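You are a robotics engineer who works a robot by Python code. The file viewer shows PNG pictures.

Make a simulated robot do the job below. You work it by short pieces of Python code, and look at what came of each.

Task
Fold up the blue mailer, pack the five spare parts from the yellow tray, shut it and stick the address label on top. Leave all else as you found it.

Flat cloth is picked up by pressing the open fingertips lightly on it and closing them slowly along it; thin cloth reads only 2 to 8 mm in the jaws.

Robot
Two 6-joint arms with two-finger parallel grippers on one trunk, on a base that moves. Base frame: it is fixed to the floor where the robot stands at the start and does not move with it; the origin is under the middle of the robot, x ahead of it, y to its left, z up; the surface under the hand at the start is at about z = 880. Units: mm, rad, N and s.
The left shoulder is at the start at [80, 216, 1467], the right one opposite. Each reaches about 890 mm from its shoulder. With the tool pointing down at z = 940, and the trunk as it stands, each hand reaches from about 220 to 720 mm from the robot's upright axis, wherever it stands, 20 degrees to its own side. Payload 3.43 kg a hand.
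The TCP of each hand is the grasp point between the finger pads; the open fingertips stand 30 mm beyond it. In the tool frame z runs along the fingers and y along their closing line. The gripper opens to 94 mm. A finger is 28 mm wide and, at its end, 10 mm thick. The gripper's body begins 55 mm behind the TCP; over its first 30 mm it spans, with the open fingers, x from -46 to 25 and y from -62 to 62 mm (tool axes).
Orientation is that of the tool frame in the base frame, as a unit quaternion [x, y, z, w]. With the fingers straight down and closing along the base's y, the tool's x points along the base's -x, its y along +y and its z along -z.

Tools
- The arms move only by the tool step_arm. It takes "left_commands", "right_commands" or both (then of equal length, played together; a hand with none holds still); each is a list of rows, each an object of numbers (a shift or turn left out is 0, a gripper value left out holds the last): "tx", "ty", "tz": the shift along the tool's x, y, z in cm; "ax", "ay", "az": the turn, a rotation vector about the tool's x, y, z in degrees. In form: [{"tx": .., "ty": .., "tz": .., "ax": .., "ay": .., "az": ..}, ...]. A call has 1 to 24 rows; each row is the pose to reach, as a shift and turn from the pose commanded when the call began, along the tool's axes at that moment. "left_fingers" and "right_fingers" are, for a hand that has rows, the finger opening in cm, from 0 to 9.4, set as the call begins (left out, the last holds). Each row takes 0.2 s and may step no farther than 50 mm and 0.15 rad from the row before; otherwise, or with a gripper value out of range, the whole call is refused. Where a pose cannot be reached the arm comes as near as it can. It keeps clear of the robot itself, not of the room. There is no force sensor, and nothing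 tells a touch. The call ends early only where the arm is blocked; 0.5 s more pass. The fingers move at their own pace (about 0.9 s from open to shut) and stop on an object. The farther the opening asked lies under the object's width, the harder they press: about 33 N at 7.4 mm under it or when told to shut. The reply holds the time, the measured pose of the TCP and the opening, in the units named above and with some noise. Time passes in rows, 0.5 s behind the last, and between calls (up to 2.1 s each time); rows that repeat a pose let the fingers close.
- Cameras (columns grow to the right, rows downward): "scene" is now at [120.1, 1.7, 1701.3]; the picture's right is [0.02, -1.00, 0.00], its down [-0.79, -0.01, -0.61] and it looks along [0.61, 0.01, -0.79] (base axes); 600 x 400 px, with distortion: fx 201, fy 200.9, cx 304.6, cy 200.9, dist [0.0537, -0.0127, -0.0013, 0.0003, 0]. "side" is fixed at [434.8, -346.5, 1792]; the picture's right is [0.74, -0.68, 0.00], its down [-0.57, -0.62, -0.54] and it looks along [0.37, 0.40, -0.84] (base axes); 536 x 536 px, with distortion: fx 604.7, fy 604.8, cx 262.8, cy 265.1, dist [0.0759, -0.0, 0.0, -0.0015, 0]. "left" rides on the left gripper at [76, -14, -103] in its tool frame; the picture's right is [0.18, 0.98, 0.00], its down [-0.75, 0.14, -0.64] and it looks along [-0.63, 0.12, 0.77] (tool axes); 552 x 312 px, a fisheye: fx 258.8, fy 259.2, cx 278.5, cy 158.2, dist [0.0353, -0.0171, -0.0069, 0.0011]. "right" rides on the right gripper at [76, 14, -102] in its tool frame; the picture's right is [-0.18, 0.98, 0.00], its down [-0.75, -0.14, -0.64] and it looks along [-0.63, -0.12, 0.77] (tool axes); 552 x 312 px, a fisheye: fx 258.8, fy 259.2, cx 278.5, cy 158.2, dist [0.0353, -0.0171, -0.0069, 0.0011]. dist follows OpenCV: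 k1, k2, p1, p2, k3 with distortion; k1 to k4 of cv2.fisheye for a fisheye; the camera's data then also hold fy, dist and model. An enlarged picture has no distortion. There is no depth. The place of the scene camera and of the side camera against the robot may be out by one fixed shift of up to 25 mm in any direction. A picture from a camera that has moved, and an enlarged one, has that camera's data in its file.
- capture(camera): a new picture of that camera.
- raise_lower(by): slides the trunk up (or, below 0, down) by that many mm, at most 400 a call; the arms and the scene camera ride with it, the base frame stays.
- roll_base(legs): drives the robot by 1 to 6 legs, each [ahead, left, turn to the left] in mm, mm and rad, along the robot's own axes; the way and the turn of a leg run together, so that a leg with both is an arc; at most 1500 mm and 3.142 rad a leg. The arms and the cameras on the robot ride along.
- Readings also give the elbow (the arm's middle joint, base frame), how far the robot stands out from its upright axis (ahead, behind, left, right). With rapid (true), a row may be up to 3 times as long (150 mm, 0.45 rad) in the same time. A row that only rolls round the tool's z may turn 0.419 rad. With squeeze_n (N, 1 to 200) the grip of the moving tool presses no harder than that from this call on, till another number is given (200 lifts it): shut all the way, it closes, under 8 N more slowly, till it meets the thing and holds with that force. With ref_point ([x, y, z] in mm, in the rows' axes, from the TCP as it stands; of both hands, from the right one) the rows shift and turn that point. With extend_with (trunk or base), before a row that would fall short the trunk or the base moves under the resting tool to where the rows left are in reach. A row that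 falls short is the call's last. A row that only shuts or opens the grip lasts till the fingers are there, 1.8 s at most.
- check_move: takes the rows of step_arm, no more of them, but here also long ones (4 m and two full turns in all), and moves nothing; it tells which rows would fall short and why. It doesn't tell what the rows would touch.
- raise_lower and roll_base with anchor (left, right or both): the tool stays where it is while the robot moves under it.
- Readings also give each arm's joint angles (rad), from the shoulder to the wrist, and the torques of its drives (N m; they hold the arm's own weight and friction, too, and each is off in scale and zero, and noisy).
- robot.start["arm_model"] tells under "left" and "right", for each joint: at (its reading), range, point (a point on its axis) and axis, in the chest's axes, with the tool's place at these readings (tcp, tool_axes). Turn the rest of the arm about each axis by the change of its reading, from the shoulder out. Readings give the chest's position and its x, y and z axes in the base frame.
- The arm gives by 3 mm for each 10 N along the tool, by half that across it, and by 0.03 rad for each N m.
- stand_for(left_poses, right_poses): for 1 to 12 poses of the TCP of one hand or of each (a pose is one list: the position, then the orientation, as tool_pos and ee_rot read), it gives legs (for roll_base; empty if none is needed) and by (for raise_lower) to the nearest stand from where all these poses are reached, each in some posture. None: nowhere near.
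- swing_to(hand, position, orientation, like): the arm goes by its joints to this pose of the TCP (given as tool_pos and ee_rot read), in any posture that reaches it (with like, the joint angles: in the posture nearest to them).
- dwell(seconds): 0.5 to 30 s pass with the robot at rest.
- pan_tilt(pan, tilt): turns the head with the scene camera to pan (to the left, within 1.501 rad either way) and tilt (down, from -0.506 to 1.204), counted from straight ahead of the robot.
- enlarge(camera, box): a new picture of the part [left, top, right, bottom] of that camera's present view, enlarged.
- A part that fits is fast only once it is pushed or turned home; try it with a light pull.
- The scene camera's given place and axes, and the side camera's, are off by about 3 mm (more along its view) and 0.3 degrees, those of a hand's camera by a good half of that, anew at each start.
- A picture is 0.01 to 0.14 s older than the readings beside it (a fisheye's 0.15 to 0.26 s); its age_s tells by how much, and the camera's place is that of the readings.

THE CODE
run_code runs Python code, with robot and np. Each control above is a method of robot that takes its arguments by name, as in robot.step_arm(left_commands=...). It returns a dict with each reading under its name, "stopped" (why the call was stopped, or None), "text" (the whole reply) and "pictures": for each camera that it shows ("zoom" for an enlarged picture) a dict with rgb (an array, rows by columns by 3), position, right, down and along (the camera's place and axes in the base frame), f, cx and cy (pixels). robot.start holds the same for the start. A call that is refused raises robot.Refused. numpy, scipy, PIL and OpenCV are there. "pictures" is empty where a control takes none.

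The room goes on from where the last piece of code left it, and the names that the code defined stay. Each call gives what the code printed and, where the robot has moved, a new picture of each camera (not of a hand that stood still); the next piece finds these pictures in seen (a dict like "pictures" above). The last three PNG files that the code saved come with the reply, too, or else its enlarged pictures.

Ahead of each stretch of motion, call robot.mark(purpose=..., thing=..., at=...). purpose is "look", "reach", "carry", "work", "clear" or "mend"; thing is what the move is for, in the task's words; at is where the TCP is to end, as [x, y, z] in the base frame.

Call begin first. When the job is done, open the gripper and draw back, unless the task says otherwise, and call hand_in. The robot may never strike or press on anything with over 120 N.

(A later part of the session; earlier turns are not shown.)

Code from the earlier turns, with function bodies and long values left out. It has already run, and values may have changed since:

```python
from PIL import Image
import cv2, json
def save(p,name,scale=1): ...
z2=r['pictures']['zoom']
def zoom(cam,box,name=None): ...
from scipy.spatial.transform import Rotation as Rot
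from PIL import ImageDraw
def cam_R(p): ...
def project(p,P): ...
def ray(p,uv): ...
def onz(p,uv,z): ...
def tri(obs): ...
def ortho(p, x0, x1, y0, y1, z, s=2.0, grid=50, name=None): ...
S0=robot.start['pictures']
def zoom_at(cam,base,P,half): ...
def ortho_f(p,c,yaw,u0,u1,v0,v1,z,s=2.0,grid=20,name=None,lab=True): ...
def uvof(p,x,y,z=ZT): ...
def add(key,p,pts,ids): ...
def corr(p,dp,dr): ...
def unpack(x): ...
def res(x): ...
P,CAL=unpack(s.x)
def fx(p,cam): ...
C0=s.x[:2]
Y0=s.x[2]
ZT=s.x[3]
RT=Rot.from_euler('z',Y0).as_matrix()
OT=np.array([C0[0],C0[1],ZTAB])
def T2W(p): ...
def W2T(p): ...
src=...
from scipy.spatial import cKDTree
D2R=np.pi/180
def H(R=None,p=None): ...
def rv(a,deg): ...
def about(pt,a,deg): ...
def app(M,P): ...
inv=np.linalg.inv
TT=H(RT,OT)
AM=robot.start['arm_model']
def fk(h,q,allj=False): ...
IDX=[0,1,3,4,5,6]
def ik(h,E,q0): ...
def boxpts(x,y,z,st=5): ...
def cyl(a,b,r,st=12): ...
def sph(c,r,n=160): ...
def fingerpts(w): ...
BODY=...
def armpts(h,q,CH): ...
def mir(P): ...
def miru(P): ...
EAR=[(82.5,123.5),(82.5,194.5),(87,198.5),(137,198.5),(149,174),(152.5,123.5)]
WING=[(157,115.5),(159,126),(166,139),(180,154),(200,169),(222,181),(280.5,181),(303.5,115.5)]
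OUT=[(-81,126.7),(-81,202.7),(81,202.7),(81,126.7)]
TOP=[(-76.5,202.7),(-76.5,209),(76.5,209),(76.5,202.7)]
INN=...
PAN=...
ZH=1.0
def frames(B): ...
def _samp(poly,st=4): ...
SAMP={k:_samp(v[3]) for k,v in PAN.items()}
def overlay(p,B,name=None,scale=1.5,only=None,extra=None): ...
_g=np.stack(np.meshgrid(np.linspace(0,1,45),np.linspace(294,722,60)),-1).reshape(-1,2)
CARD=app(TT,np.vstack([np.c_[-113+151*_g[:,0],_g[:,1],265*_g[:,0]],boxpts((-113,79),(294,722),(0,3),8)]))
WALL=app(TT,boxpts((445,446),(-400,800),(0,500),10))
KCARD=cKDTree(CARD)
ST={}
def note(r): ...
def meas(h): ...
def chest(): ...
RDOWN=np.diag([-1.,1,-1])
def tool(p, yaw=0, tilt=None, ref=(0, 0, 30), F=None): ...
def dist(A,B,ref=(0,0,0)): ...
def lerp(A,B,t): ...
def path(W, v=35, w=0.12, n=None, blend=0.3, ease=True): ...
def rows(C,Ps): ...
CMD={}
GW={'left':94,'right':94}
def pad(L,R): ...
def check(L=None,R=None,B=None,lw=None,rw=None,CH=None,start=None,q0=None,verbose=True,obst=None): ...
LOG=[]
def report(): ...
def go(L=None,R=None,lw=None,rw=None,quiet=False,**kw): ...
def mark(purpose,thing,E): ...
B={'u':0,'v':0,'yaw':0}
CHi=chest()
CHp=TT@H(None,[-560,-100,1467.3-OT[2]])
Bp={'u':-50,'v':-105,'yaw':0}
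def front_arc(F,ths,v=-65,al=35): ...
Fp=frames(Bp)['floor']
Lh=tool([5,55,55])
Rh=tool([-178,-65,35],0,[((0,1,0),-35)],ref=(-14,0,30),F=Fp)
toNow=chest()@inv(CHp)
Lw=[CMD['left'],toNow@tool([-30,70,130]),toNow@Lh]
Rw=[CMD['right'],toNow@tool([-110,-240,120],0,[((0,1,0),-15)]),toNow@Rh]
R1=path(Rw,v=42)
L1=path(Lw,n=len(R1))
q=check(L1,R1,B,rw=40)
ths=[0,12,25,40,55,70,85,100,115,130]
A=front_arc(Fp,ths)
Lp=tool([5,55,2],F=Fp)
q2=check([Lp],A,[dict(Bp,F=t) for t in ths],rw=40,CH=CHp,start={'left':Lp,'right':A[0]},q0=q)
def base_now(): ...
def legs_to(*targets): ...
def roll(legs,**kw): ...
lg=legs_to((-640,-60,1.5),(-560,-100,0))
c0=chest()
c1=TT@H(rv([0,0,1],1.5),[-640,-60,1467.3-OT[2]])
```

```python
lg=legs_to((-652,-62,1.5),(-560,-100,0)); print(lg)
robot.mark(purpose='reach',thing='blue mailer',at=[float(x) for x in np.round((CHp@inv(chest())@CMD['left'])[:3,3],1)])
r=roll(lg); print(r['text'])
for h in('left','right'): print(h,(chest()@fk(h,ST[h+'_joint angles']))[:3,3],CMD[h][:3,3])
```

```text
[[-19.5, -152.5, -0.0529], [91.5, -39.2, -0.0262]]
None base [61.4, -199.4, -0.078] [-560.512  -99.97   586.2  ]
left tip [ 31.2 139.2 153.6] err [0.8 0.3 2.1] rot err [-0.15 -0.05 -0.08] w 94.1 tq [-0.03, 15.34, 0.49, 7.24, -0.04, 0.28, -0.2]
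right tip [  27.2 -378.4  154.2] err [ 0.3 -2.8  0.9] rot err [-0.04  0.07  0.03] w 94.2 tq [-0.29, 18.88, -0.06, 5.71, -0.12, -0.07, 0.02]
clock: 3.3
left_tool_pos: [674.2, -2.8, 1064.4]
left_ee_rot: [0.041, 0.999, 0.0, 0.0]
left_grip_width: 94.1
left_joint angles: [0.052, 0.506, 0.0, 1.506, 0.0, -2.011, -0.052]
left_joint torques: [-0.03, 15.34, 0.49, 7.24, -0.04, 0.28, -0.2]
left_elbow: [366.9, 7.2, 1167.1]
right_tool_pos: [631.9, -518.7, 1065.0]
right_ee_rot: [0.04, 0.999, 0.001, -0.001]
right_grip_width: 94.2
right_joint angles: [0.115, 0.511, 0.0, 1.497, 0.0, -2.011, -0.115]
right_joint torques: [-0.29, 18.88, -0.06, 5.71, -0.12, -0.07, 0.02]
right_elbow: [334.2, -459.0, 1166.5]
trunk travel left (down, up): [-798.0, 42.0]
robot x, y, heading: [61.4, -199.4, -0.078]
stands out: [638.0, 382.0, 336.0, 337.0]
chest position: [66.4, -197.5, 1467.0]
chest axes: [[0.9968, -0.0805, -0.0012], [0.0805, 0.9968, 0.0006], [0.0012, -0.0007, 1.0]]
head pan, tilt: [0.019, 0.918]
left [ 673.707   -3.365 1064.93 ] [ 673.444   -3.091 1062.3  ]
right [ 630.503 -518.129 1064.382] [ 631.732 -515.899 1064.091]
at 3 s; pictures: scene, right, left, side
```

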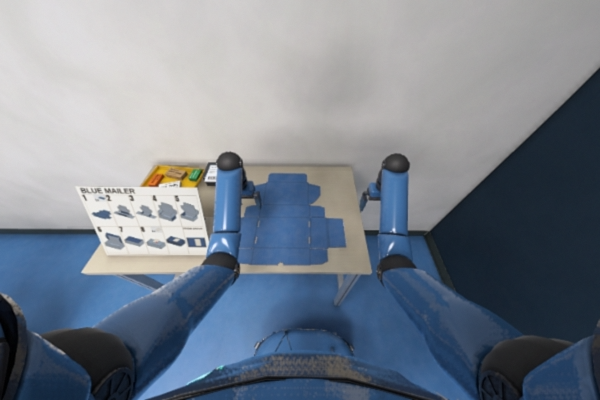

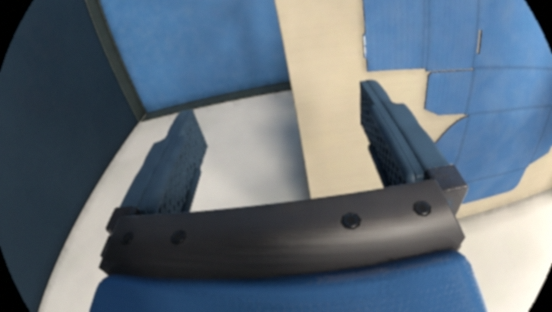

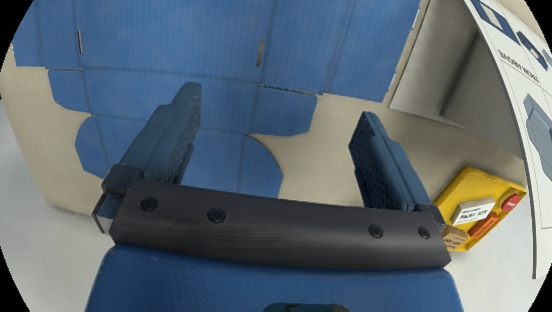

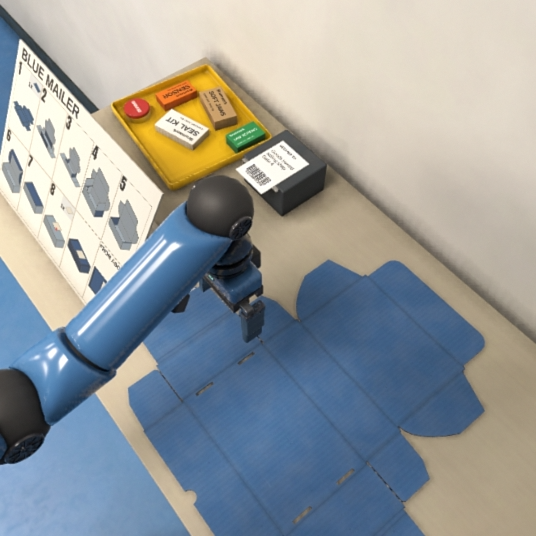

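```python
z=zoom('scene',[100,195,200,255]); save(z,'a.png',2)
def pic(cam,P,half):
    # enlarged, corrected picture round world point P
    base=fx(robot.capture(camera=cam)['pictures'][cam],cam)
    return fx(zoom_at(cam,base,P,half),cam)
Ls=seen['left']
zl=zoom_at('left',Ls,T2W([0,120,2]),70); zl2=zoom_at('left',Ls,T2W([40,-120,2]),50); zr=zoom_at('right',seen['right'],T2W([42,-120,2]),50)
sc=fx(zoom_at('scene',fx(seen['scene'],'scene'),T2W([0,-50,2]),50),'scene')
ims=[ortho_f(p,C0,Y0,0,100,v-25,v+25,ZT,6,grid=10) for p,v in((zl,120),(zl2,-120),(zr,-120),(sc,-120))]
save(np.hstack(ims),'b.png')
```

```text
at 3 s; pictures: a.png, b.png
```

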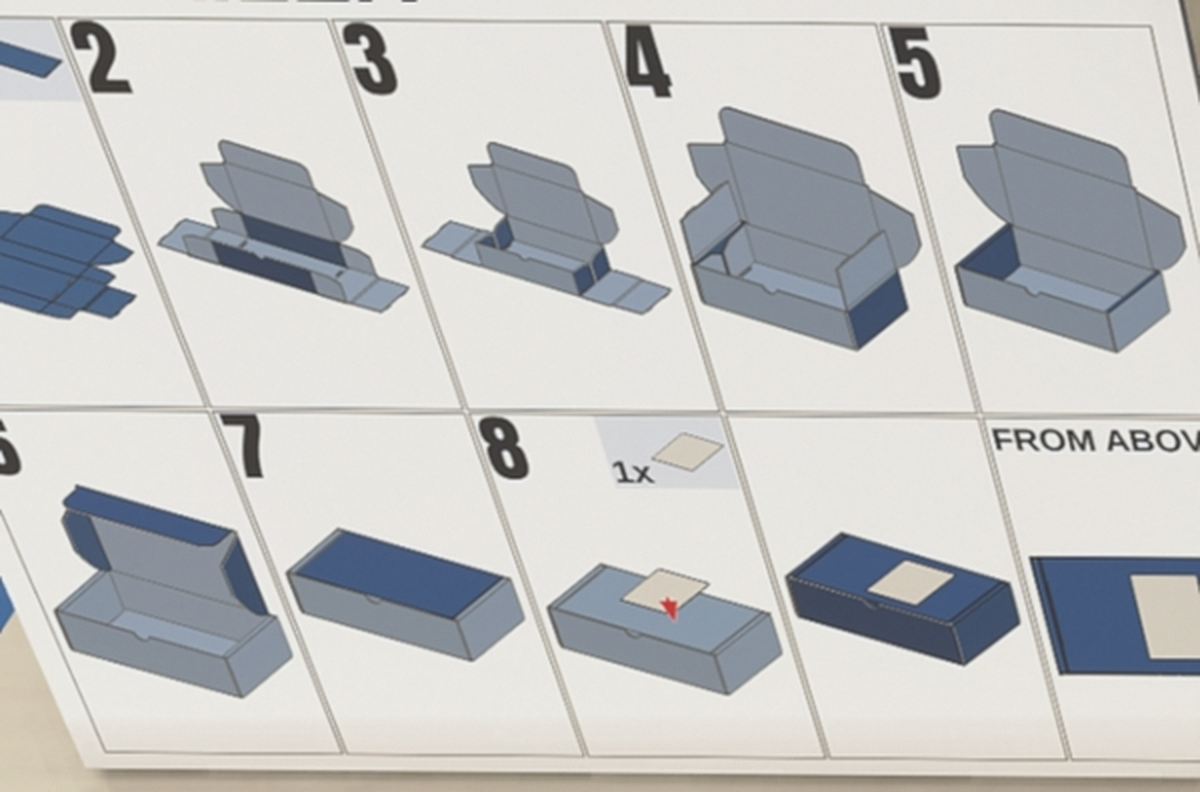

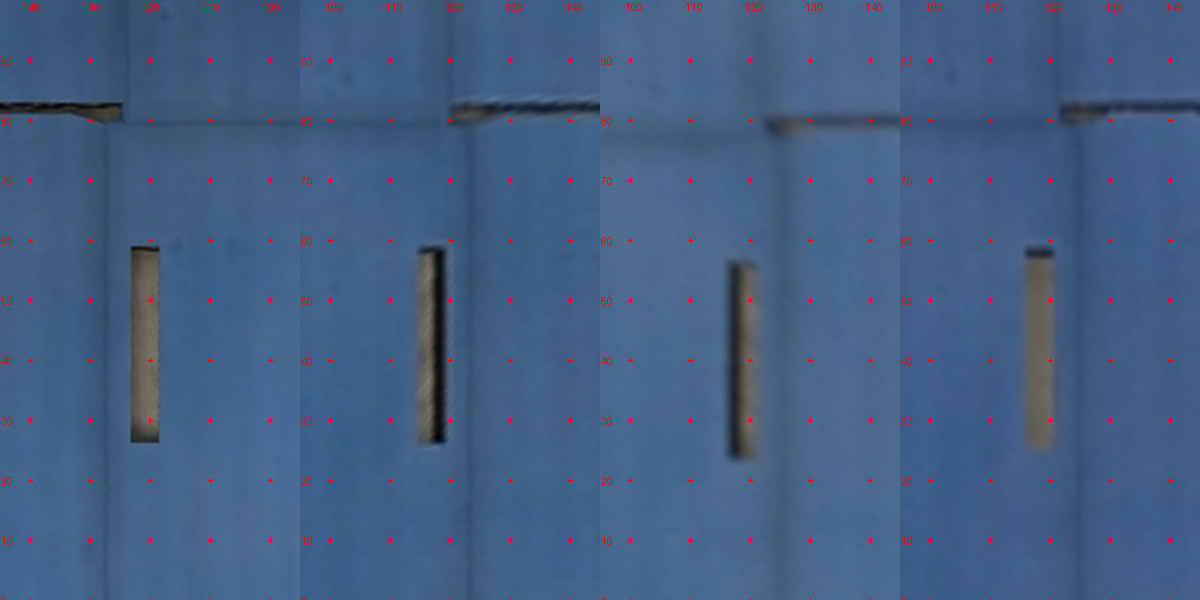

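```python
def fused(h):
    M=meas(h); F=chest()@fk(h,ST[h+'_joint angles']); return lerp(M,F,0.5)
for h in CMD: CMD[h]=lerp(CMD[h],fused(h),0.75)
Lp=tool([5,55,-2.5]); Rh=tool([-185,-65,38],0,[((0,1,0),-35)],ref=(-14,0,30),F=Fp)
R1=path([CMD['right'],tool([-120,-280,115],0,[((0,1,0),-15)]),Rh],v=42)
L1=path([CMD['left'],tool([12,75,70]),tool([5,55,12])],n=len(R1)-2)+[tool([5,55,3]),Lp]
check(L1,R1,B,rw=40)
t=robot.check_move(left_commands=rows(CMD['left'],L1),right_commands=rows(CMD['right'],R1))['text']; print(t)
if 'every row' in t:
    mark('reach','blue mailer',Lp); r=go(L1,R1,rw=40)
    for h in CMD: print(h,W2T(app(chest()@fk(h,ST[h+'_joint angles']),(0,0,30))))
    print(ST['chest position'])
```

```text
n=11 left -dq -0.06@7; left body-box 81.5@10 floor; left body-z 82.5@10; left card 96.98@0; left fing-box 1.5@10 floor; left jointmargin 0.02@0 j5; left tip-z -2.5@10; right -dq -0.27@9; right fing-box 77.29@8 eFR; right jointmargin -0.0@0 j5; right tip-z 21.94@10
every row is in reach
left tip [ 5.1 54.4  2.1] err [ 0.1 -0.6  4.6] rot err [-0.11 -0.    0.12] w 94.0 tq [0.15, 9.68, 0.73, 4.84, 0.09, 0.79, -0.16]
right tip [-244.3 -170.1   29.5] err [ 2.1 -0.1 -0.5] rot err [-0.17 -0.17 -0.13] w 39.9 tq [0.12, 1.4, 0.04, 6.37, -0.65, 0.29, -0.06]
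left [ 4.576 56.097  2.027]
right [-244.509 -171.153   28.934]
[63.1, -196.0, 1465.8]
at 7 s; pictures: scene, right, left, side
```

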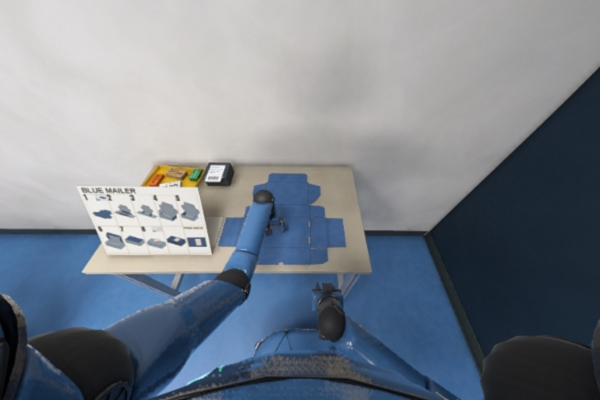

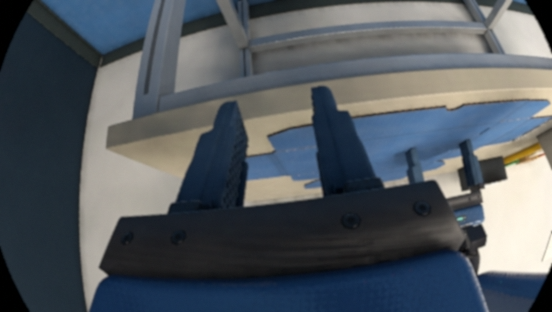

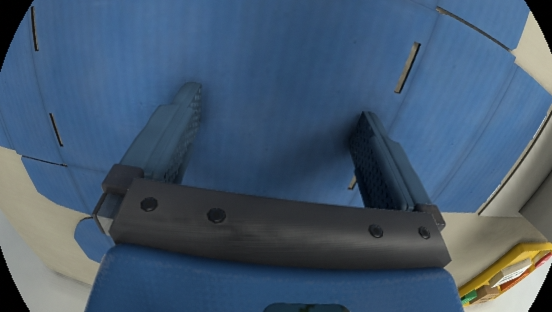

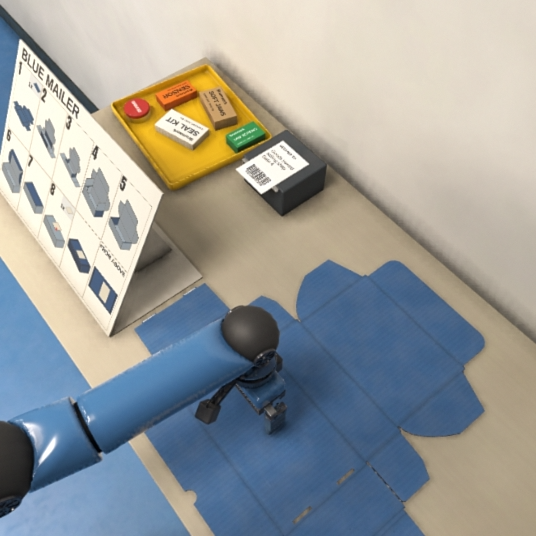

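```python
Lq=tool([5-50,55-105,-2.0])
L1=path([CMD['left'],Lq],v=24)
check(L1,None,None)
mark('work','blue mailer',Lq); r=go(L1)
def topview(name='a.png',B=None,s=2.2,rng=(-260,300,-420,260),cam='scene',half=62):
    c=frames(B)['floor'][:3,3] if B else T2W([0,0,0])
    p=pic(cam,c,half if cam=='scene' else 200)
    ortho_f(p,C0,Y0,*rng,ZT,s,grid=20,name=name); return p
p=pic('scene',T2W([0,-105,0]),62); overlay(p,Bp,'a.png',2)
```

```text
n=6 arm-arm 100.18@5; left -dq -0.05@1; left body-z 82.56@0; left jointmargin 0.38@4 j5; left tip-z -2.44@0; right -dq -0.01@0; right jointmargin 0.47@5 j3; right tip-z 21.94@5
left tip [-45.1 -48.6   2.1] err [-0.1  1.4  4.1] rot err [0. 0. 0.] w 94.0 tq [-2.09, 8.19, 0.78, 4.21, 0.68, 0.23, -0.19]
right tip [-244.2 -169.7   29.5] err [ 2.3  0.3 -0.4] rot err [-0.18 -0.06 -0.14] w 39.9 tq [-0.39, 0.45, -0.19, 6.06, -0.79, 0.34, -0.05]
at 8 s; pictures: scene, left, side, a.png
```

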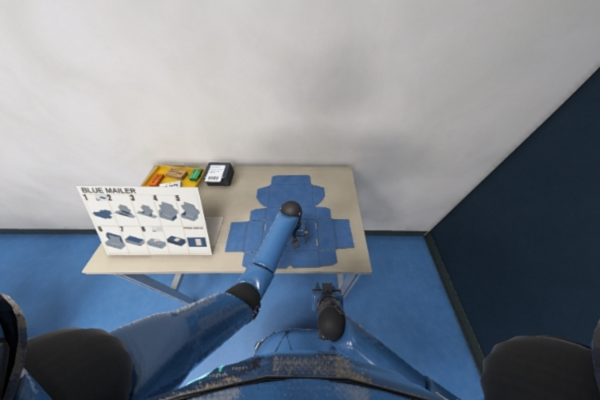

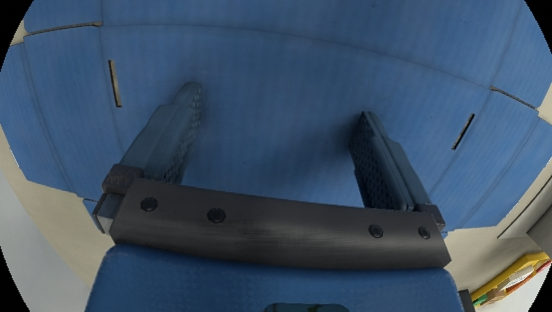

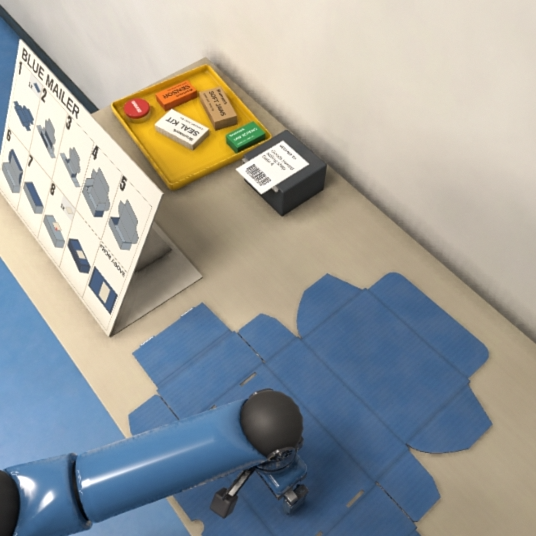

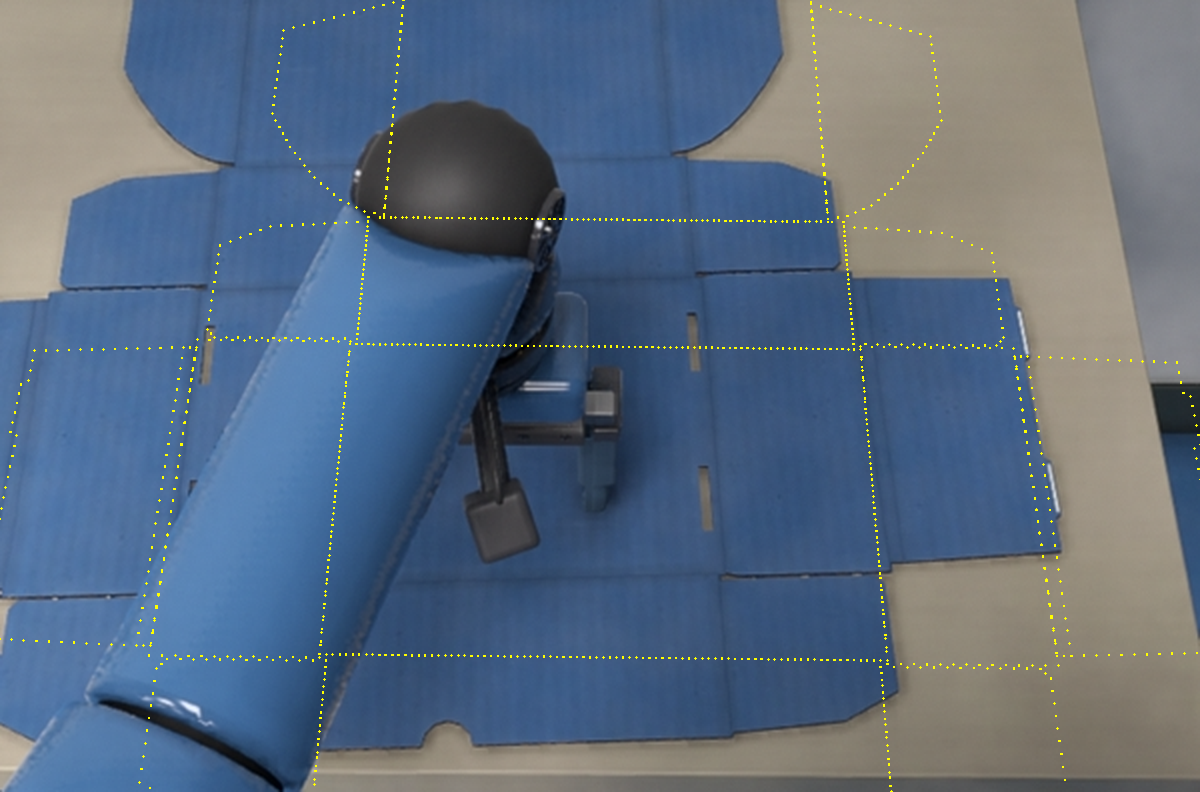

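```python
def sees(cam):
    return robot.capture(camera=cam)['pictures'][cam]
def handcorr(p,h,E=None):
    # put a hand picture at the best estimate of the tool pose instead of the noisy reading
    E=fused(h) if E is None else E; M=E@inv(meas(h)); q=dict(p); q['position']=app(M,p['position'])
    for k in('right','down','along'): q[k]=M[:3,:3]@np.array(p[k])
    return q
pl=pic('left',T2W([-55,-147,2]),70); pl2=pic('left',T2W([-55,93,2]),70); ps=pic('scene',T2W([-60,-147,2]),32); ps2=pic('scene',T2W([20,93,2]),32)
ims=[ortho_f(p,C0,Y0,u-60,u+60,v-30,v+30,ZT,6,grid=10) for p,u,v in((pl,-60,-147),(ps,-60,-147),(pl2,-60,93),(ps2,20,93))]
save(np.hstack(ims),'b.png')
```

```text
at 8 s; pictures: b.png
```

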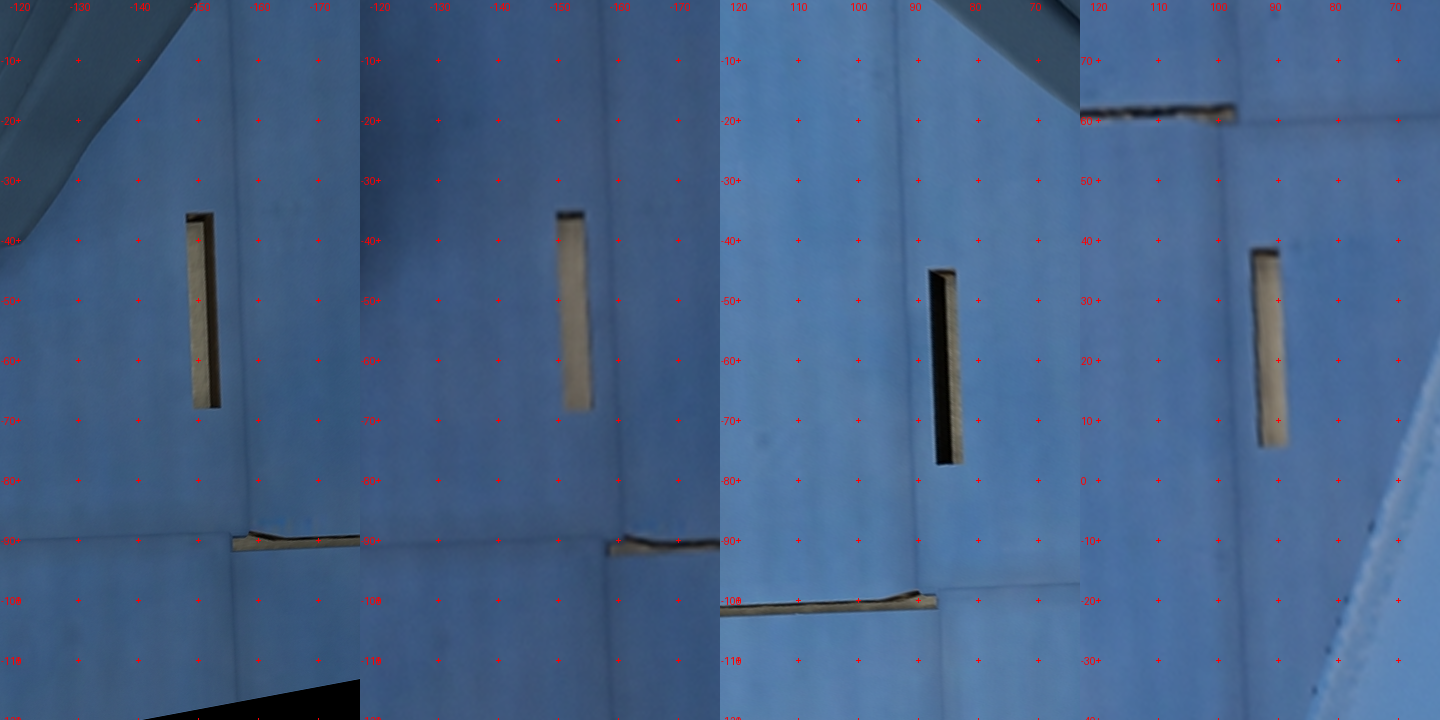

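```python
B={'u':-14.0,'v':-30.4,'yaw':2.25}; FB=frames(B)['floor']
def bias(h,k=0.5,axes=(1,1,1)):
    e=(fused(h)[:3,3]-CMD[h][:3,3])@RT*np.array(axes); CMD[h]=H(None,k*(RT@e))@CMD[h]
bias('right',0.7)
Lp=tool([12,62,-5],F=FB)
L1=path([CMD['left'],H(None,[0,0,10])@CMD['left'],tool([-10,22,20],F=FB),tool([12,62,10],F=FB),tool([12,62,3],F=FB)],v=22)+[Lp]
PADN=(0,47,30)
Rh=tool([-160.5,-62,12],90,[((0,1,0),-1.8)],ref=PADN,F=FB)
R1=path([CMD['right'],tool([-185,-90,45],50,[((0,1,0),-14)],ref=PADN,F=FB),Rh],w=0.135)
check(L1,R1,B,rw=94)
def ok(L=None,R=None):
    L,R,n=pad(L,R); a={}
    idx=list(range(n)) if n<=24 else list(np.linspace(0,n-1,24).round().astype(int))
    if L: a['left_commands']=rows(CMD['left'],[L[i] for i in idx])
    if R: a['right_commands']=rows(CMD['right'],[R[i] for i in idx])
    t=robot.check_move(**a)['text']
    if 'every row' not in t: print(t)
    return 'every row' in t
def front_lift(F,ths,v=-62):
    out=[]
    for th in ths:
        t=th*D2R; e=np.array([-np.cos(t),np.sin(t)]); nrm=np.array([-np.sin(t),-np.cos(t)])
        r=np.interp(th,[0,22,60],[71.5,71,62]); al=np.interp(th,[0,6,50],[1.8,2.5,25])
        p=np.array([-79.5,1])+r*e+nrm
        out.append(tool([p[0],v,p[1]],90,[((0,1,0),-al)],ref=PADN,F=F))
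    return out
ths=[0,2,6,11,17,25,34,44,55,67,80,92,100]
A=front_lift(FB,ths)
q=check(L1,R1,None,rw=94,verbose=False)
check([Lp],A,[dict(B,F=t) for t in ths],rw=94,start={'left':Lp,'right':A[0]},q0=q)
print(ok(L1,R1))
```

```text
n=14 arm-arm 40.19@13; left -dq -0.04@4; left body-box 79.01@6 floor; left body-z 80.0@6; left fing-box 1.94@6 floor; left jointmargin 0.33@1 j5; left tip-z -5.0@6; right -dq -0.24@1; right body-box 96.22@13 F; right body-z 96.73@13; right fing-box 12.53@13 F; right jointmargin 0.3@12 j5; right tip-z 11.69@13
n=13 arm-arm 35.54@0; left -dq -0.0@0; left body-box 36.15@11 F; left body-z 80.0@0; left fing-box 1.94@0 floor; left jointmargin 0.42@0 j5; left tip-z -5.0@0; right -dq -0.07@0; right body-box 72.05@9 F; right body-z 84.49@0; right fing-box 0.23@5 F; right jointmargin 0.33@2 j5; right tip-z -0.31@0
True
at 8 s; pictures: scene, side
```

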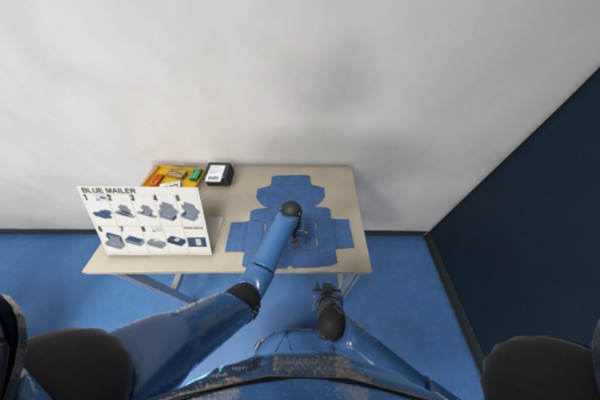

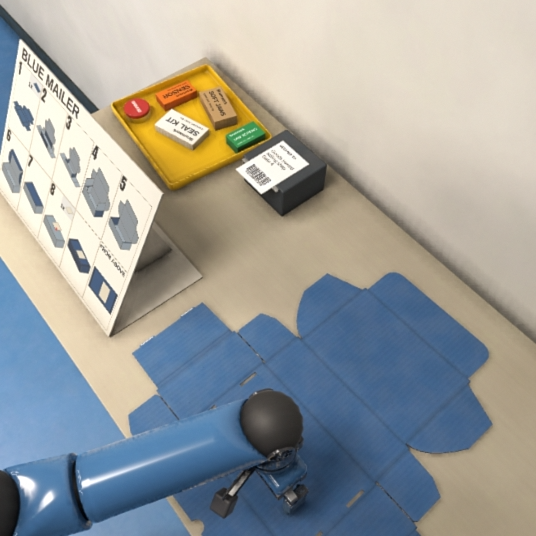

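```python
mark('reach','blue mailer, front wall',Rh); r=go(L1,R1,rw=94)
for h in CMD: print(h,W2T(app(chest()@fk(h,ST[h+'_joint angles']),(0,0,30))))
pr=pic('right',app(CMD['right'],PADN),60)
tips=app(meas('right'),[(14,47,30),(-14,47,30),(14,57,30),(14,-47,30)])
overlay(pr,B,'a.png',2,extra=tips)
pr2=pic('right',app(FB,(-42,-120,2)),60); overlay(pr2,B,'b.png',1.5,extra=tips)
```

```text
left tip [-4.2 32.1  3. ] err [0.3 0.1 8. ] rot err [ 0.13 -0.34 -0.07] w 93.7 tq [-0.18, 6.9, 0.86, 3.58, 0.34, 0.82, -0.29]
right tip [-125.9  -98.1   11.8] err [-0.9 -1.3 -1.7] rot err [-0.11 -0.31 -0.19] w 93.9 tq [-0.68, 12.29, 0.02, 6.25, -0.3, -0.15, -0.06]
left [-4.2   33.26   2.015]
right [-127.937  -97.083   12.313]
at 11 s; pictures: scene, right, left, side, a.png, b.png
```

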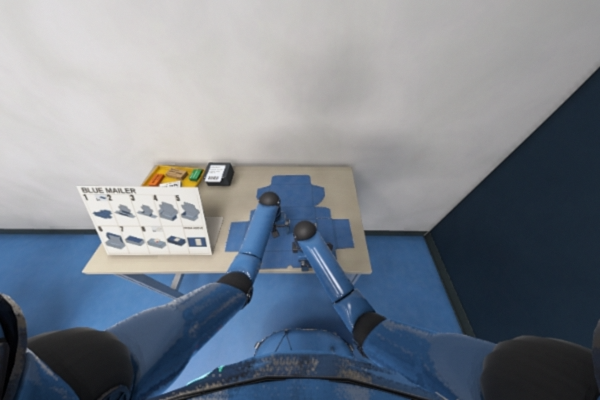

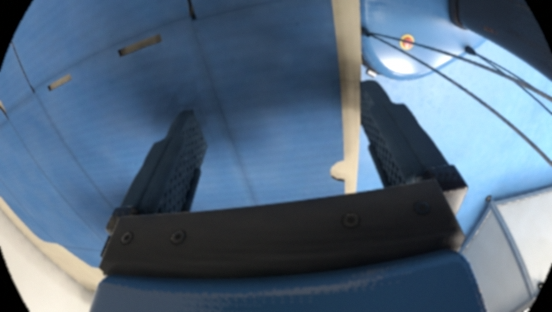

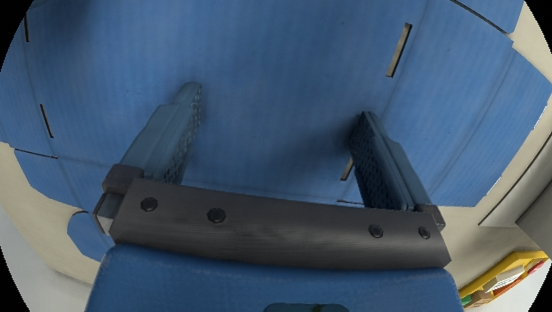

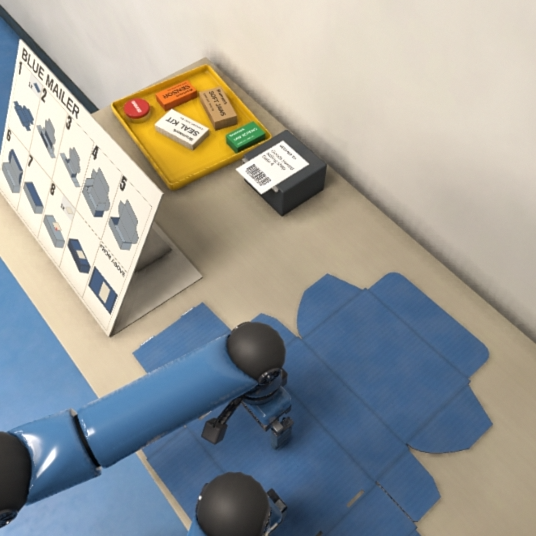

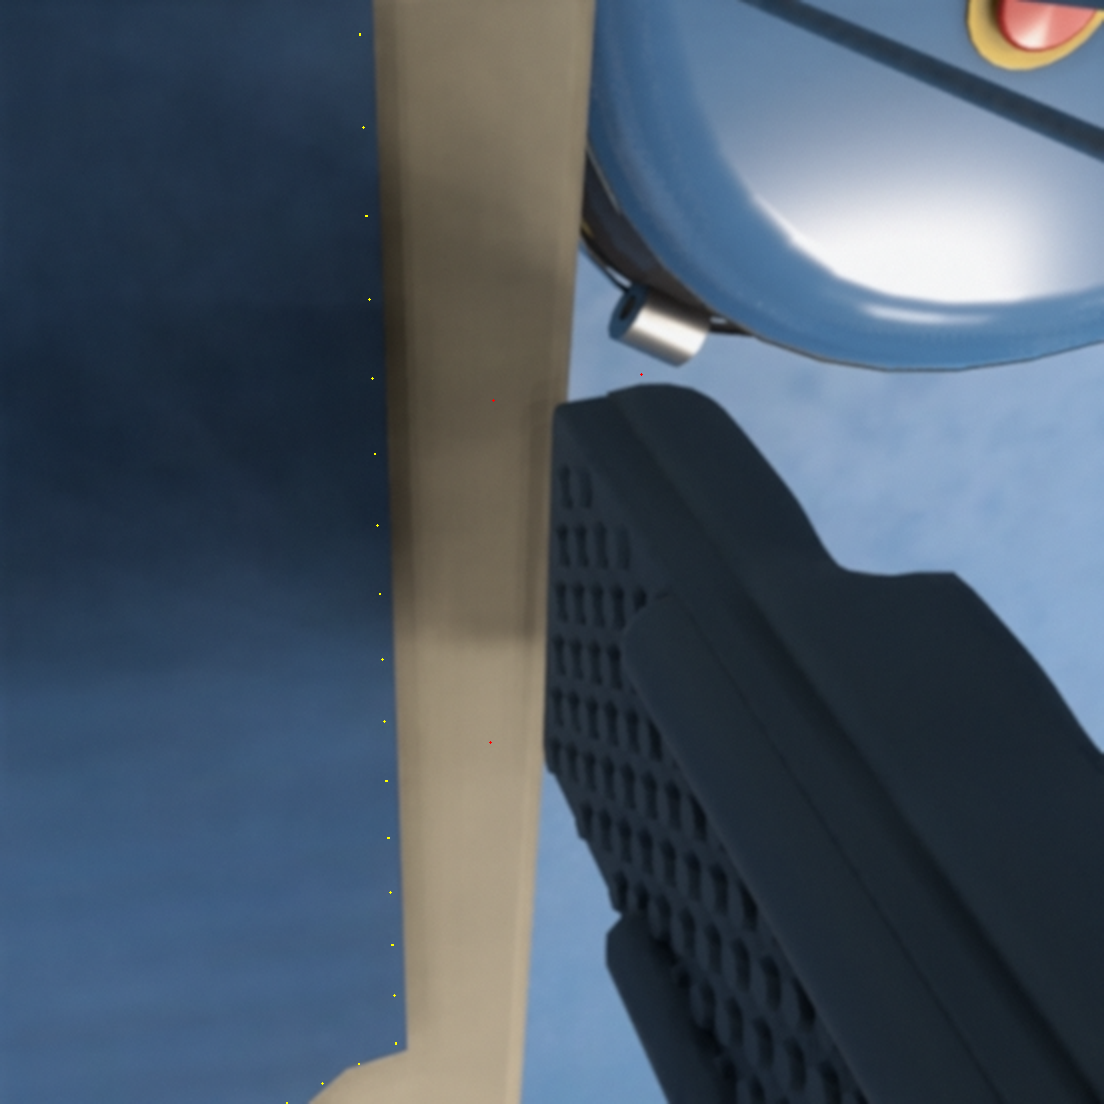

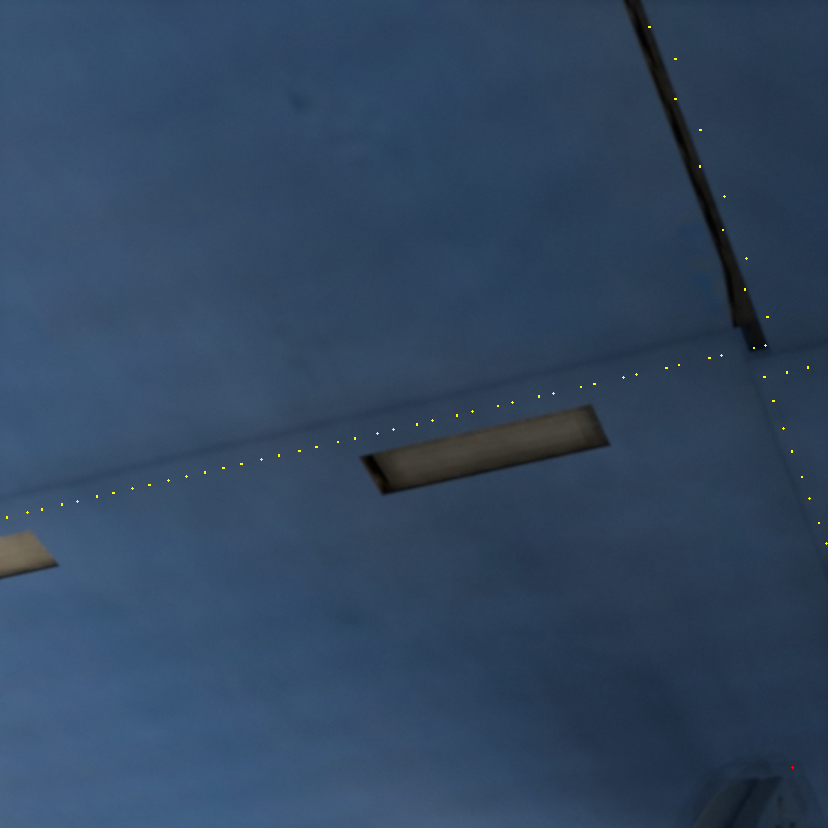

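```python
a=pic('right',app(meas('right'),(0,50,25)),45); b=pic('right',app(meas('right'),(0,-50,25)),45)
c=pic('left',app(meas('left'),(0,50,25)),45); d=pic('left',app(meas('left'),(0,-50,25)),45)
def bright(p,g=0.55): return (255*(p['rgb']/255.)**g).astype(np.uint8)
save(np.vstack([np.hstack([bright(a),bright(b)]),np.hstack([bright(c),bright(d)])]),'a.png',1.25)
FP={'a':a,'b':b,'c':c,'d':d}; FM={'right':meas('right'),'left':meas('left')}
for h,p in(('right',a),('left',c)): print(app(inv(meas(h)),p['position']))
```

```text
[  76.226   15.77  -104.49 ]
[  76.798  -12.179 -101.886]
at 11 s; pictures: a.png
```

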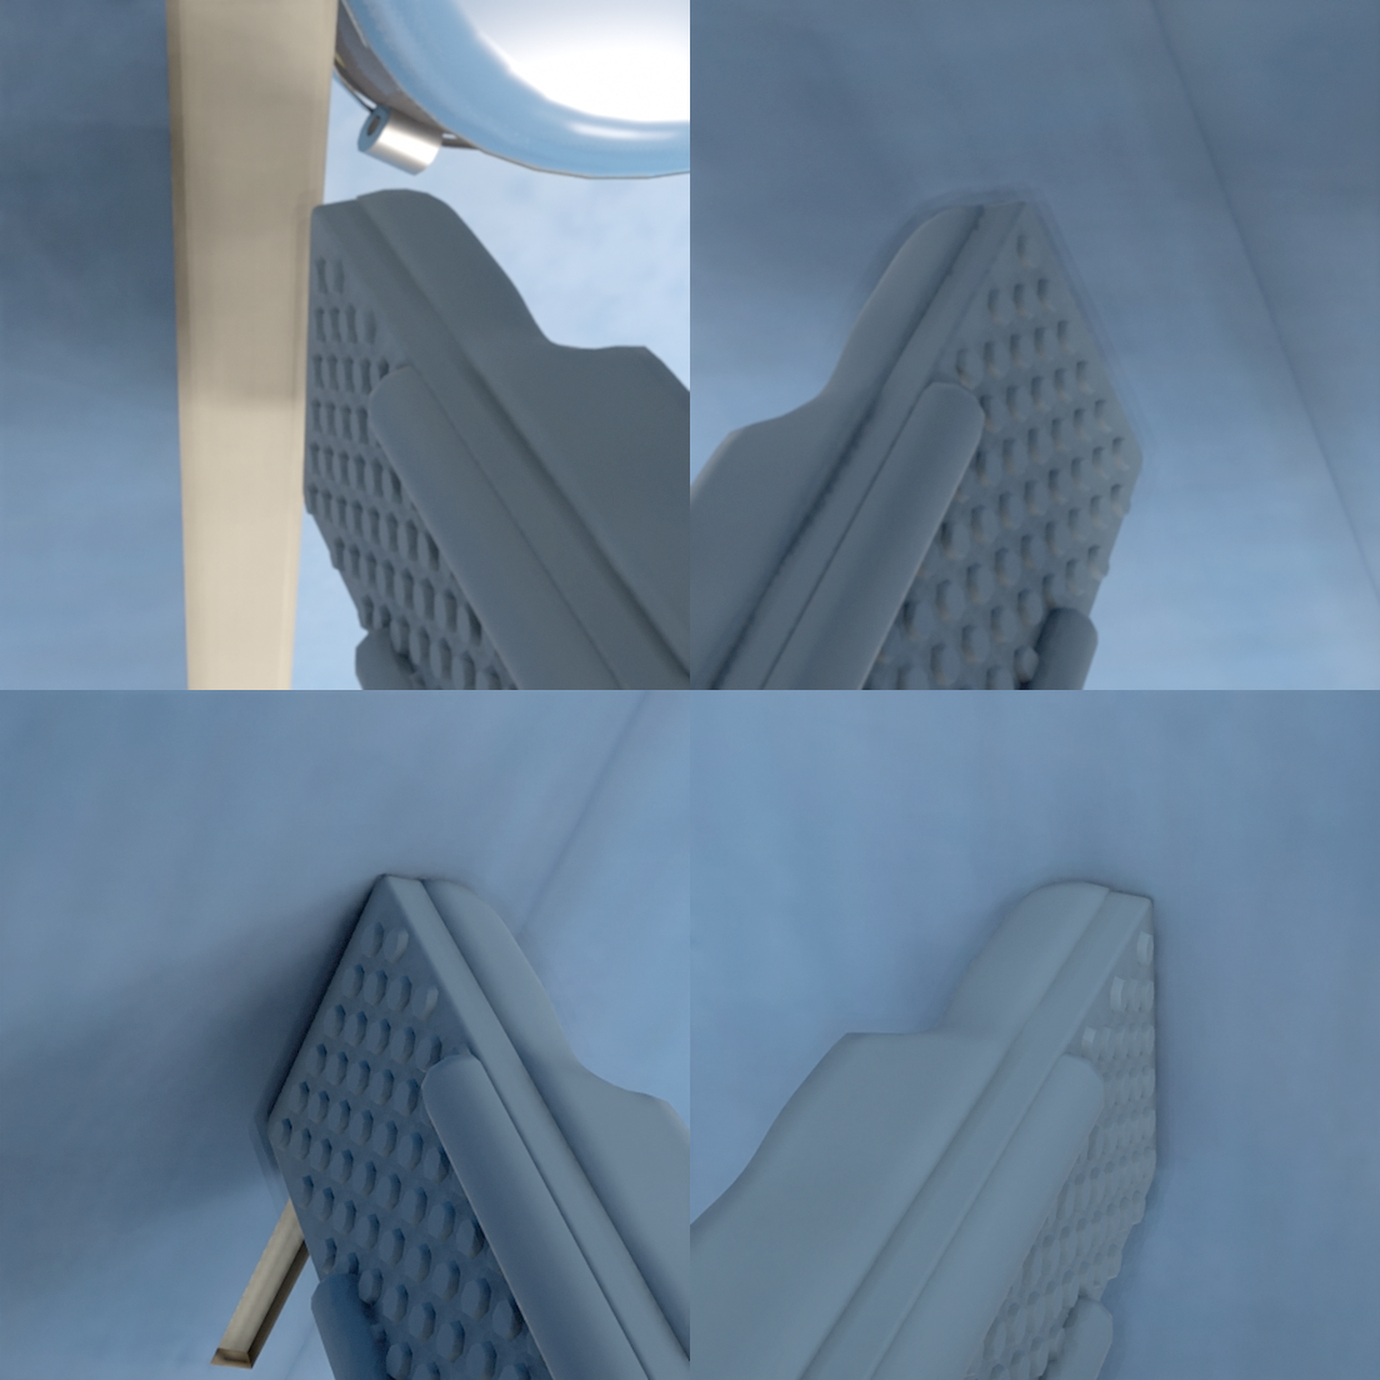

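```python
for h in('left','right'):
    print(h,[np.round(sees(h)['position'],2) for _ in range(3)],[np.round(FP[k]['position'],2) for k in (('a','b') if h=='right' else ('c','d'))], seen[h]['position'])
def camtool(h,p,E):
    return inv(E)@H(cam_R(p).T,p['position'])
print(camtool('left',S0['left'],H(Rot.from_quat(robot.start['left_ee_rot']).as_matrix(),robot.start['left_tool_pos'])))
print(camtool('left',sees('left'),meas('left'))); print(camtool('left',sees('left'),chest()@fk('left',ST['left_joint angles'])))
print(camtool('right',S0['right'],H(Rot.from_quat(robot.start['right_ee_rot']).as_matrix(),robot.start['right_tool_pos'])))
print(camtool('right',sees('right'),meas('right'))); print(camtool('right',sees('right'),chest()@fk('right',ST['right_joint angles'])))
CP={'left':np.array([76,-14,-103.]),'right':np.array([76,14,-102.])}
for h,k,uvs in(('right','a',[(312,207),(303,492)]),('right','b',[(1025-690,202),(1142-690,452)]),('left','c',[(383,874-690),(268,1120-690)]),('left','d',[(1152-690,899-690),(1156-690,1165-690)])):
    for uv in uvs:
        v=ray(FP[k],(np.array(uv)+.5)/1.25-.5)@FM[h][:3,:3]; print(h,k,CP[h]+v*(30-CP[h][2])/v[2])
```

```text
left [array([ 553. , -116.6, 1015.2]), array([ 553. , -116.6, 1015.2]), array([ 553. , -116.6, 1015.2])] [array([ 553. , -116.6, 1015.2]), array([ 553. , -116.6, 1015.2])] [ 553.  -116.6 1015.2]
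right [array([ 476.4, -302.9, 1026.6]), array([ 476.4, -302.9, 1026.6]), array([ 476.4, -302.9, 1026.6])] [array([ 476.4, -302.9, 1026.6]), array([ 476.4, -302.9, 1026.6])] [ 476.4 -302.9 1026.6]
[[   0.186   -0.752   -0.632   76.1  ]
 [   0.983    0.143    0.118  -12.592]
 [   0.001   -0.643    0.766 -104.225]
 [   0.       0.       0.       1.   ]]
[[   0.186   -0.755   -0.629   76.798]
 [   0.983    0.143    0.119  -12.179]
 [   0.      -0.64     0.768 -101.886]
 [   0.       0.       0.       1.   ]]
[[   0.184   -0.754   -0.631   77.137]
 [   0.983    0.14     0.119  -13.436]
 [  -0.002   -0.642    0.767 -102.676]
 [   0.       0.       0.       1.   ]]
[[  -0.185   -0.755   -0.63    77.   ]
 [   0.983   -0.14    -0.12    11.707]
 [   0.003   -0.641    0.768 -103.677]
 [   0.       0.       0.       1.   ]]
[[  -0.183   -0.753   -0.632   76.226]
 [   0.983   -0.141   -0.117   15.77 ]
 [  -0.001   -0.642    0.766 -104.49 ]
 [   0.       0.       0.       1.   ]]
[[  -0.184   -0.753   -0.632   77.403]
 [   0.983   -0.14    -0.119   14.074]
 [   0.001   -0.643    0.766 -103.827]
 [   0.       0.       0.       1.   ]]
right a [13.774 48.768 30.   ]
right a [-13.862  48.691  30.   ]
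right b [ 13.793 -49.702  30.   ]
right b [-13.471 -49.491  30.   ]
left c [13.006 49.658 30.   ]
left c [-13.612  49.437  30.   ]
left d [ 12.652 -46.014  30.   ]
left d [-13.954 -45.916  30.   ]
at 11 s; pictures: none, as the robot has not moved
```

```python
def _mk(h):
    s=1 if h=='left' else -1
    R=np.array([[s*0.1845,-0.7535,-0.6313],[0.983,s*0.1415,s*0.1187],[0,-0.642,0.7665]])
    return H(Rot.from_matrix(R).as_matrix(),[76.4,-s*13.6,-102.5])
CT={h:_mk(h) for h in('left','right')}
HC={'left':np.array([0.3,-1.8,-2.0]),'right':np.array([0,0.45,1.5])}
def toolof(h,p): return H(Rot.from_matrix(cam_R(p).T).as_matrix(),p['position'])@inv(CT[h])
def true(h): return toolof(h,sees(h))
def fx(p,cam):
    if cam in('scene','side'): return corr(p,*CAL[cam])
    q=dict(p); q['position']=np.array(p['position'])+true(cam)[:3,:3]@HC[cam]; return q
def report():
    for h in('left','right'):
        M=true(h); e=W2T(app(M,(0,0,30)))-W2T(app(CMD[h],(0,0,30))); a=Rot.from_matrix(M[:3,:3]@CMD[h][:3,:3].T).as_rotvec()@RT/D2R
        print(h,'tip',np.round(W2T(app(M,(0,0,30))),1),'err',np.round(e,1),'rot err',np.round(a,2),'w',ST[h+'_grip_width'],'tq',ST[h+'_joint torques'])
report()
PADN=(0,48.6,30)
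print('pad in box frame',app(inv(FB)@true('right'),PADN))
def borth(p,B,u0,u1,v0,v1,z=2.1,s=5,grid=10,name=None):
    F=frames(B)['floor']; return ortho_f(p,F[:2,3],Y0+B['yaw']*D2R,u0,u1,v0,v1,OT[2]+z,s,grid,name)
p=pic('right',app(FB,(-110,-70,2)),135); p['rgb']=bright(p,0.7)
borth(p,B,-180,-10,-150,10,s=6,name='a.png');
```

```text
left tip [-5.  33.5  2.2] err [-0.5  1.5  7.2] rot err [ 0.08 -0.21  0.03] w 93.7 tq [-0.18, 6.9, 0.86, 3.58, 0.34, 0.82, -0.29]
right tip [-128.3  -97.9   13.7] err [-3.3 -1.1  0.3] rot err [-0.1  -0.26 -0.12] w 93.9 tq [-0.68, 12.29, 0.02, 6.25, -0.3, -0.15, -0.06]
pad in box frame [-165.473  -62.897   11.99 ]
at 11 s; pictures: a.png
```

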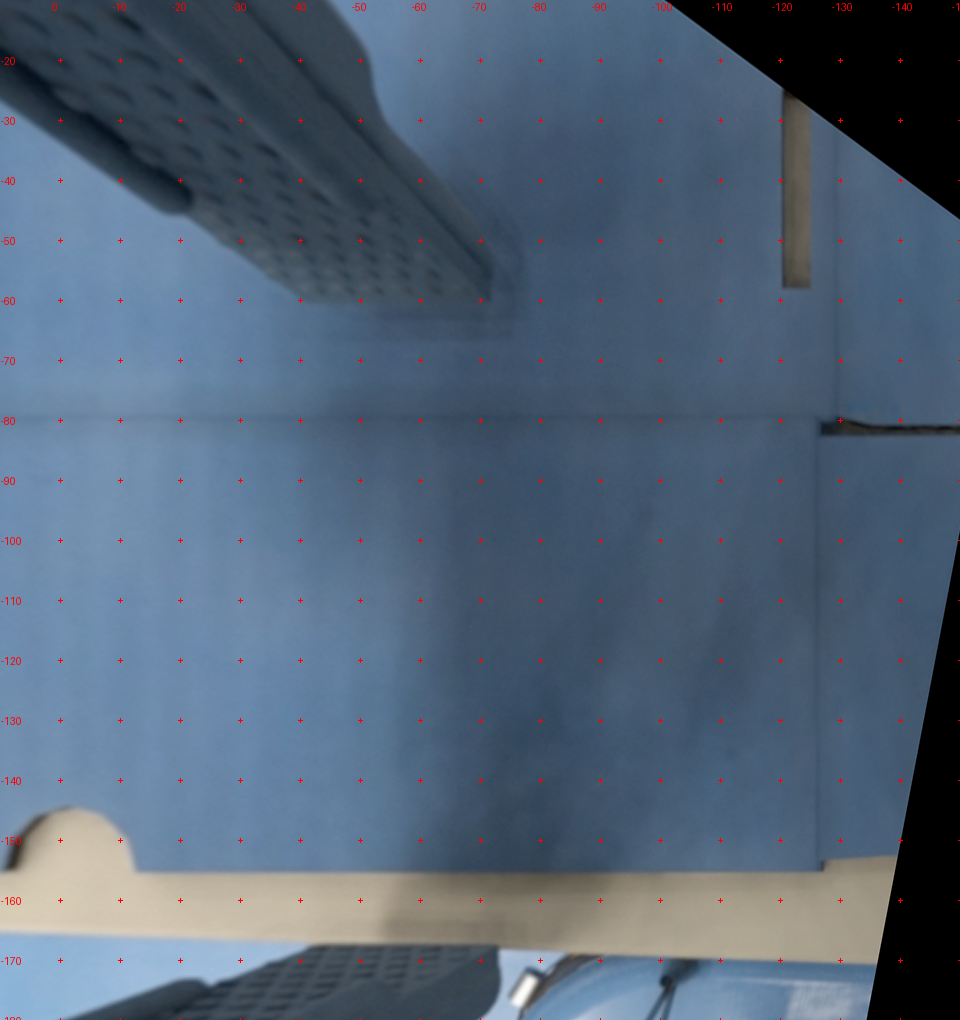

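```python
def sync(h,axes=(1,1,1),rot=True):
    M=true(h); e=(M[:3,3]-CMD[h][:3,3])@RT*np.array(axes)
    CMD[h]=H(M[:3,:3] if rot else CMD[h][:3,:3],CMD[h][:3,3]+RT@e)
sync('right')
B['u']-=0.3; FB=frames(B)['floor']
P=lambda u,z,al=1.8: tool([u,-62,z],90,[((0,1,0),-al)],ref=PADN,F=FB)
R1=[P(-161,6),P(-158.5,0.5),P(-157,-1.5),P(-154,-1.5),P(-151.5,-1.5)]
mark('work','blue mailer, front wall',R1[-1]); r=go(None,R1)
print('pad in box frame',app(inv(FB)@true('right'),PADN))
p=pic('right',app(true('right'),PADN),40); save(bright(p),'a.png',1.5)
```

```text
left tip [-4.5 33.5  2.3] err [-0.1  1.5  7.3] rot err [ 0.08 -0.32  0.15] w 93.9 tq [-2.18, 7.48, 0.67, 3.06, 0.74, 0.39, -0.28]
right tip [-117.9  -96.2    1.9] err [-3.2  0.1  1.9] rot err [-0.23  0.36  0.23] w 93.9 tq [0.3, 17.19, -0.08, 6.58, -0.48, 1.48, 0.09]
pad in box frame [-154.738  -61.926    0.681]
at 13 s; pictures: scene, right, side, a.png
```

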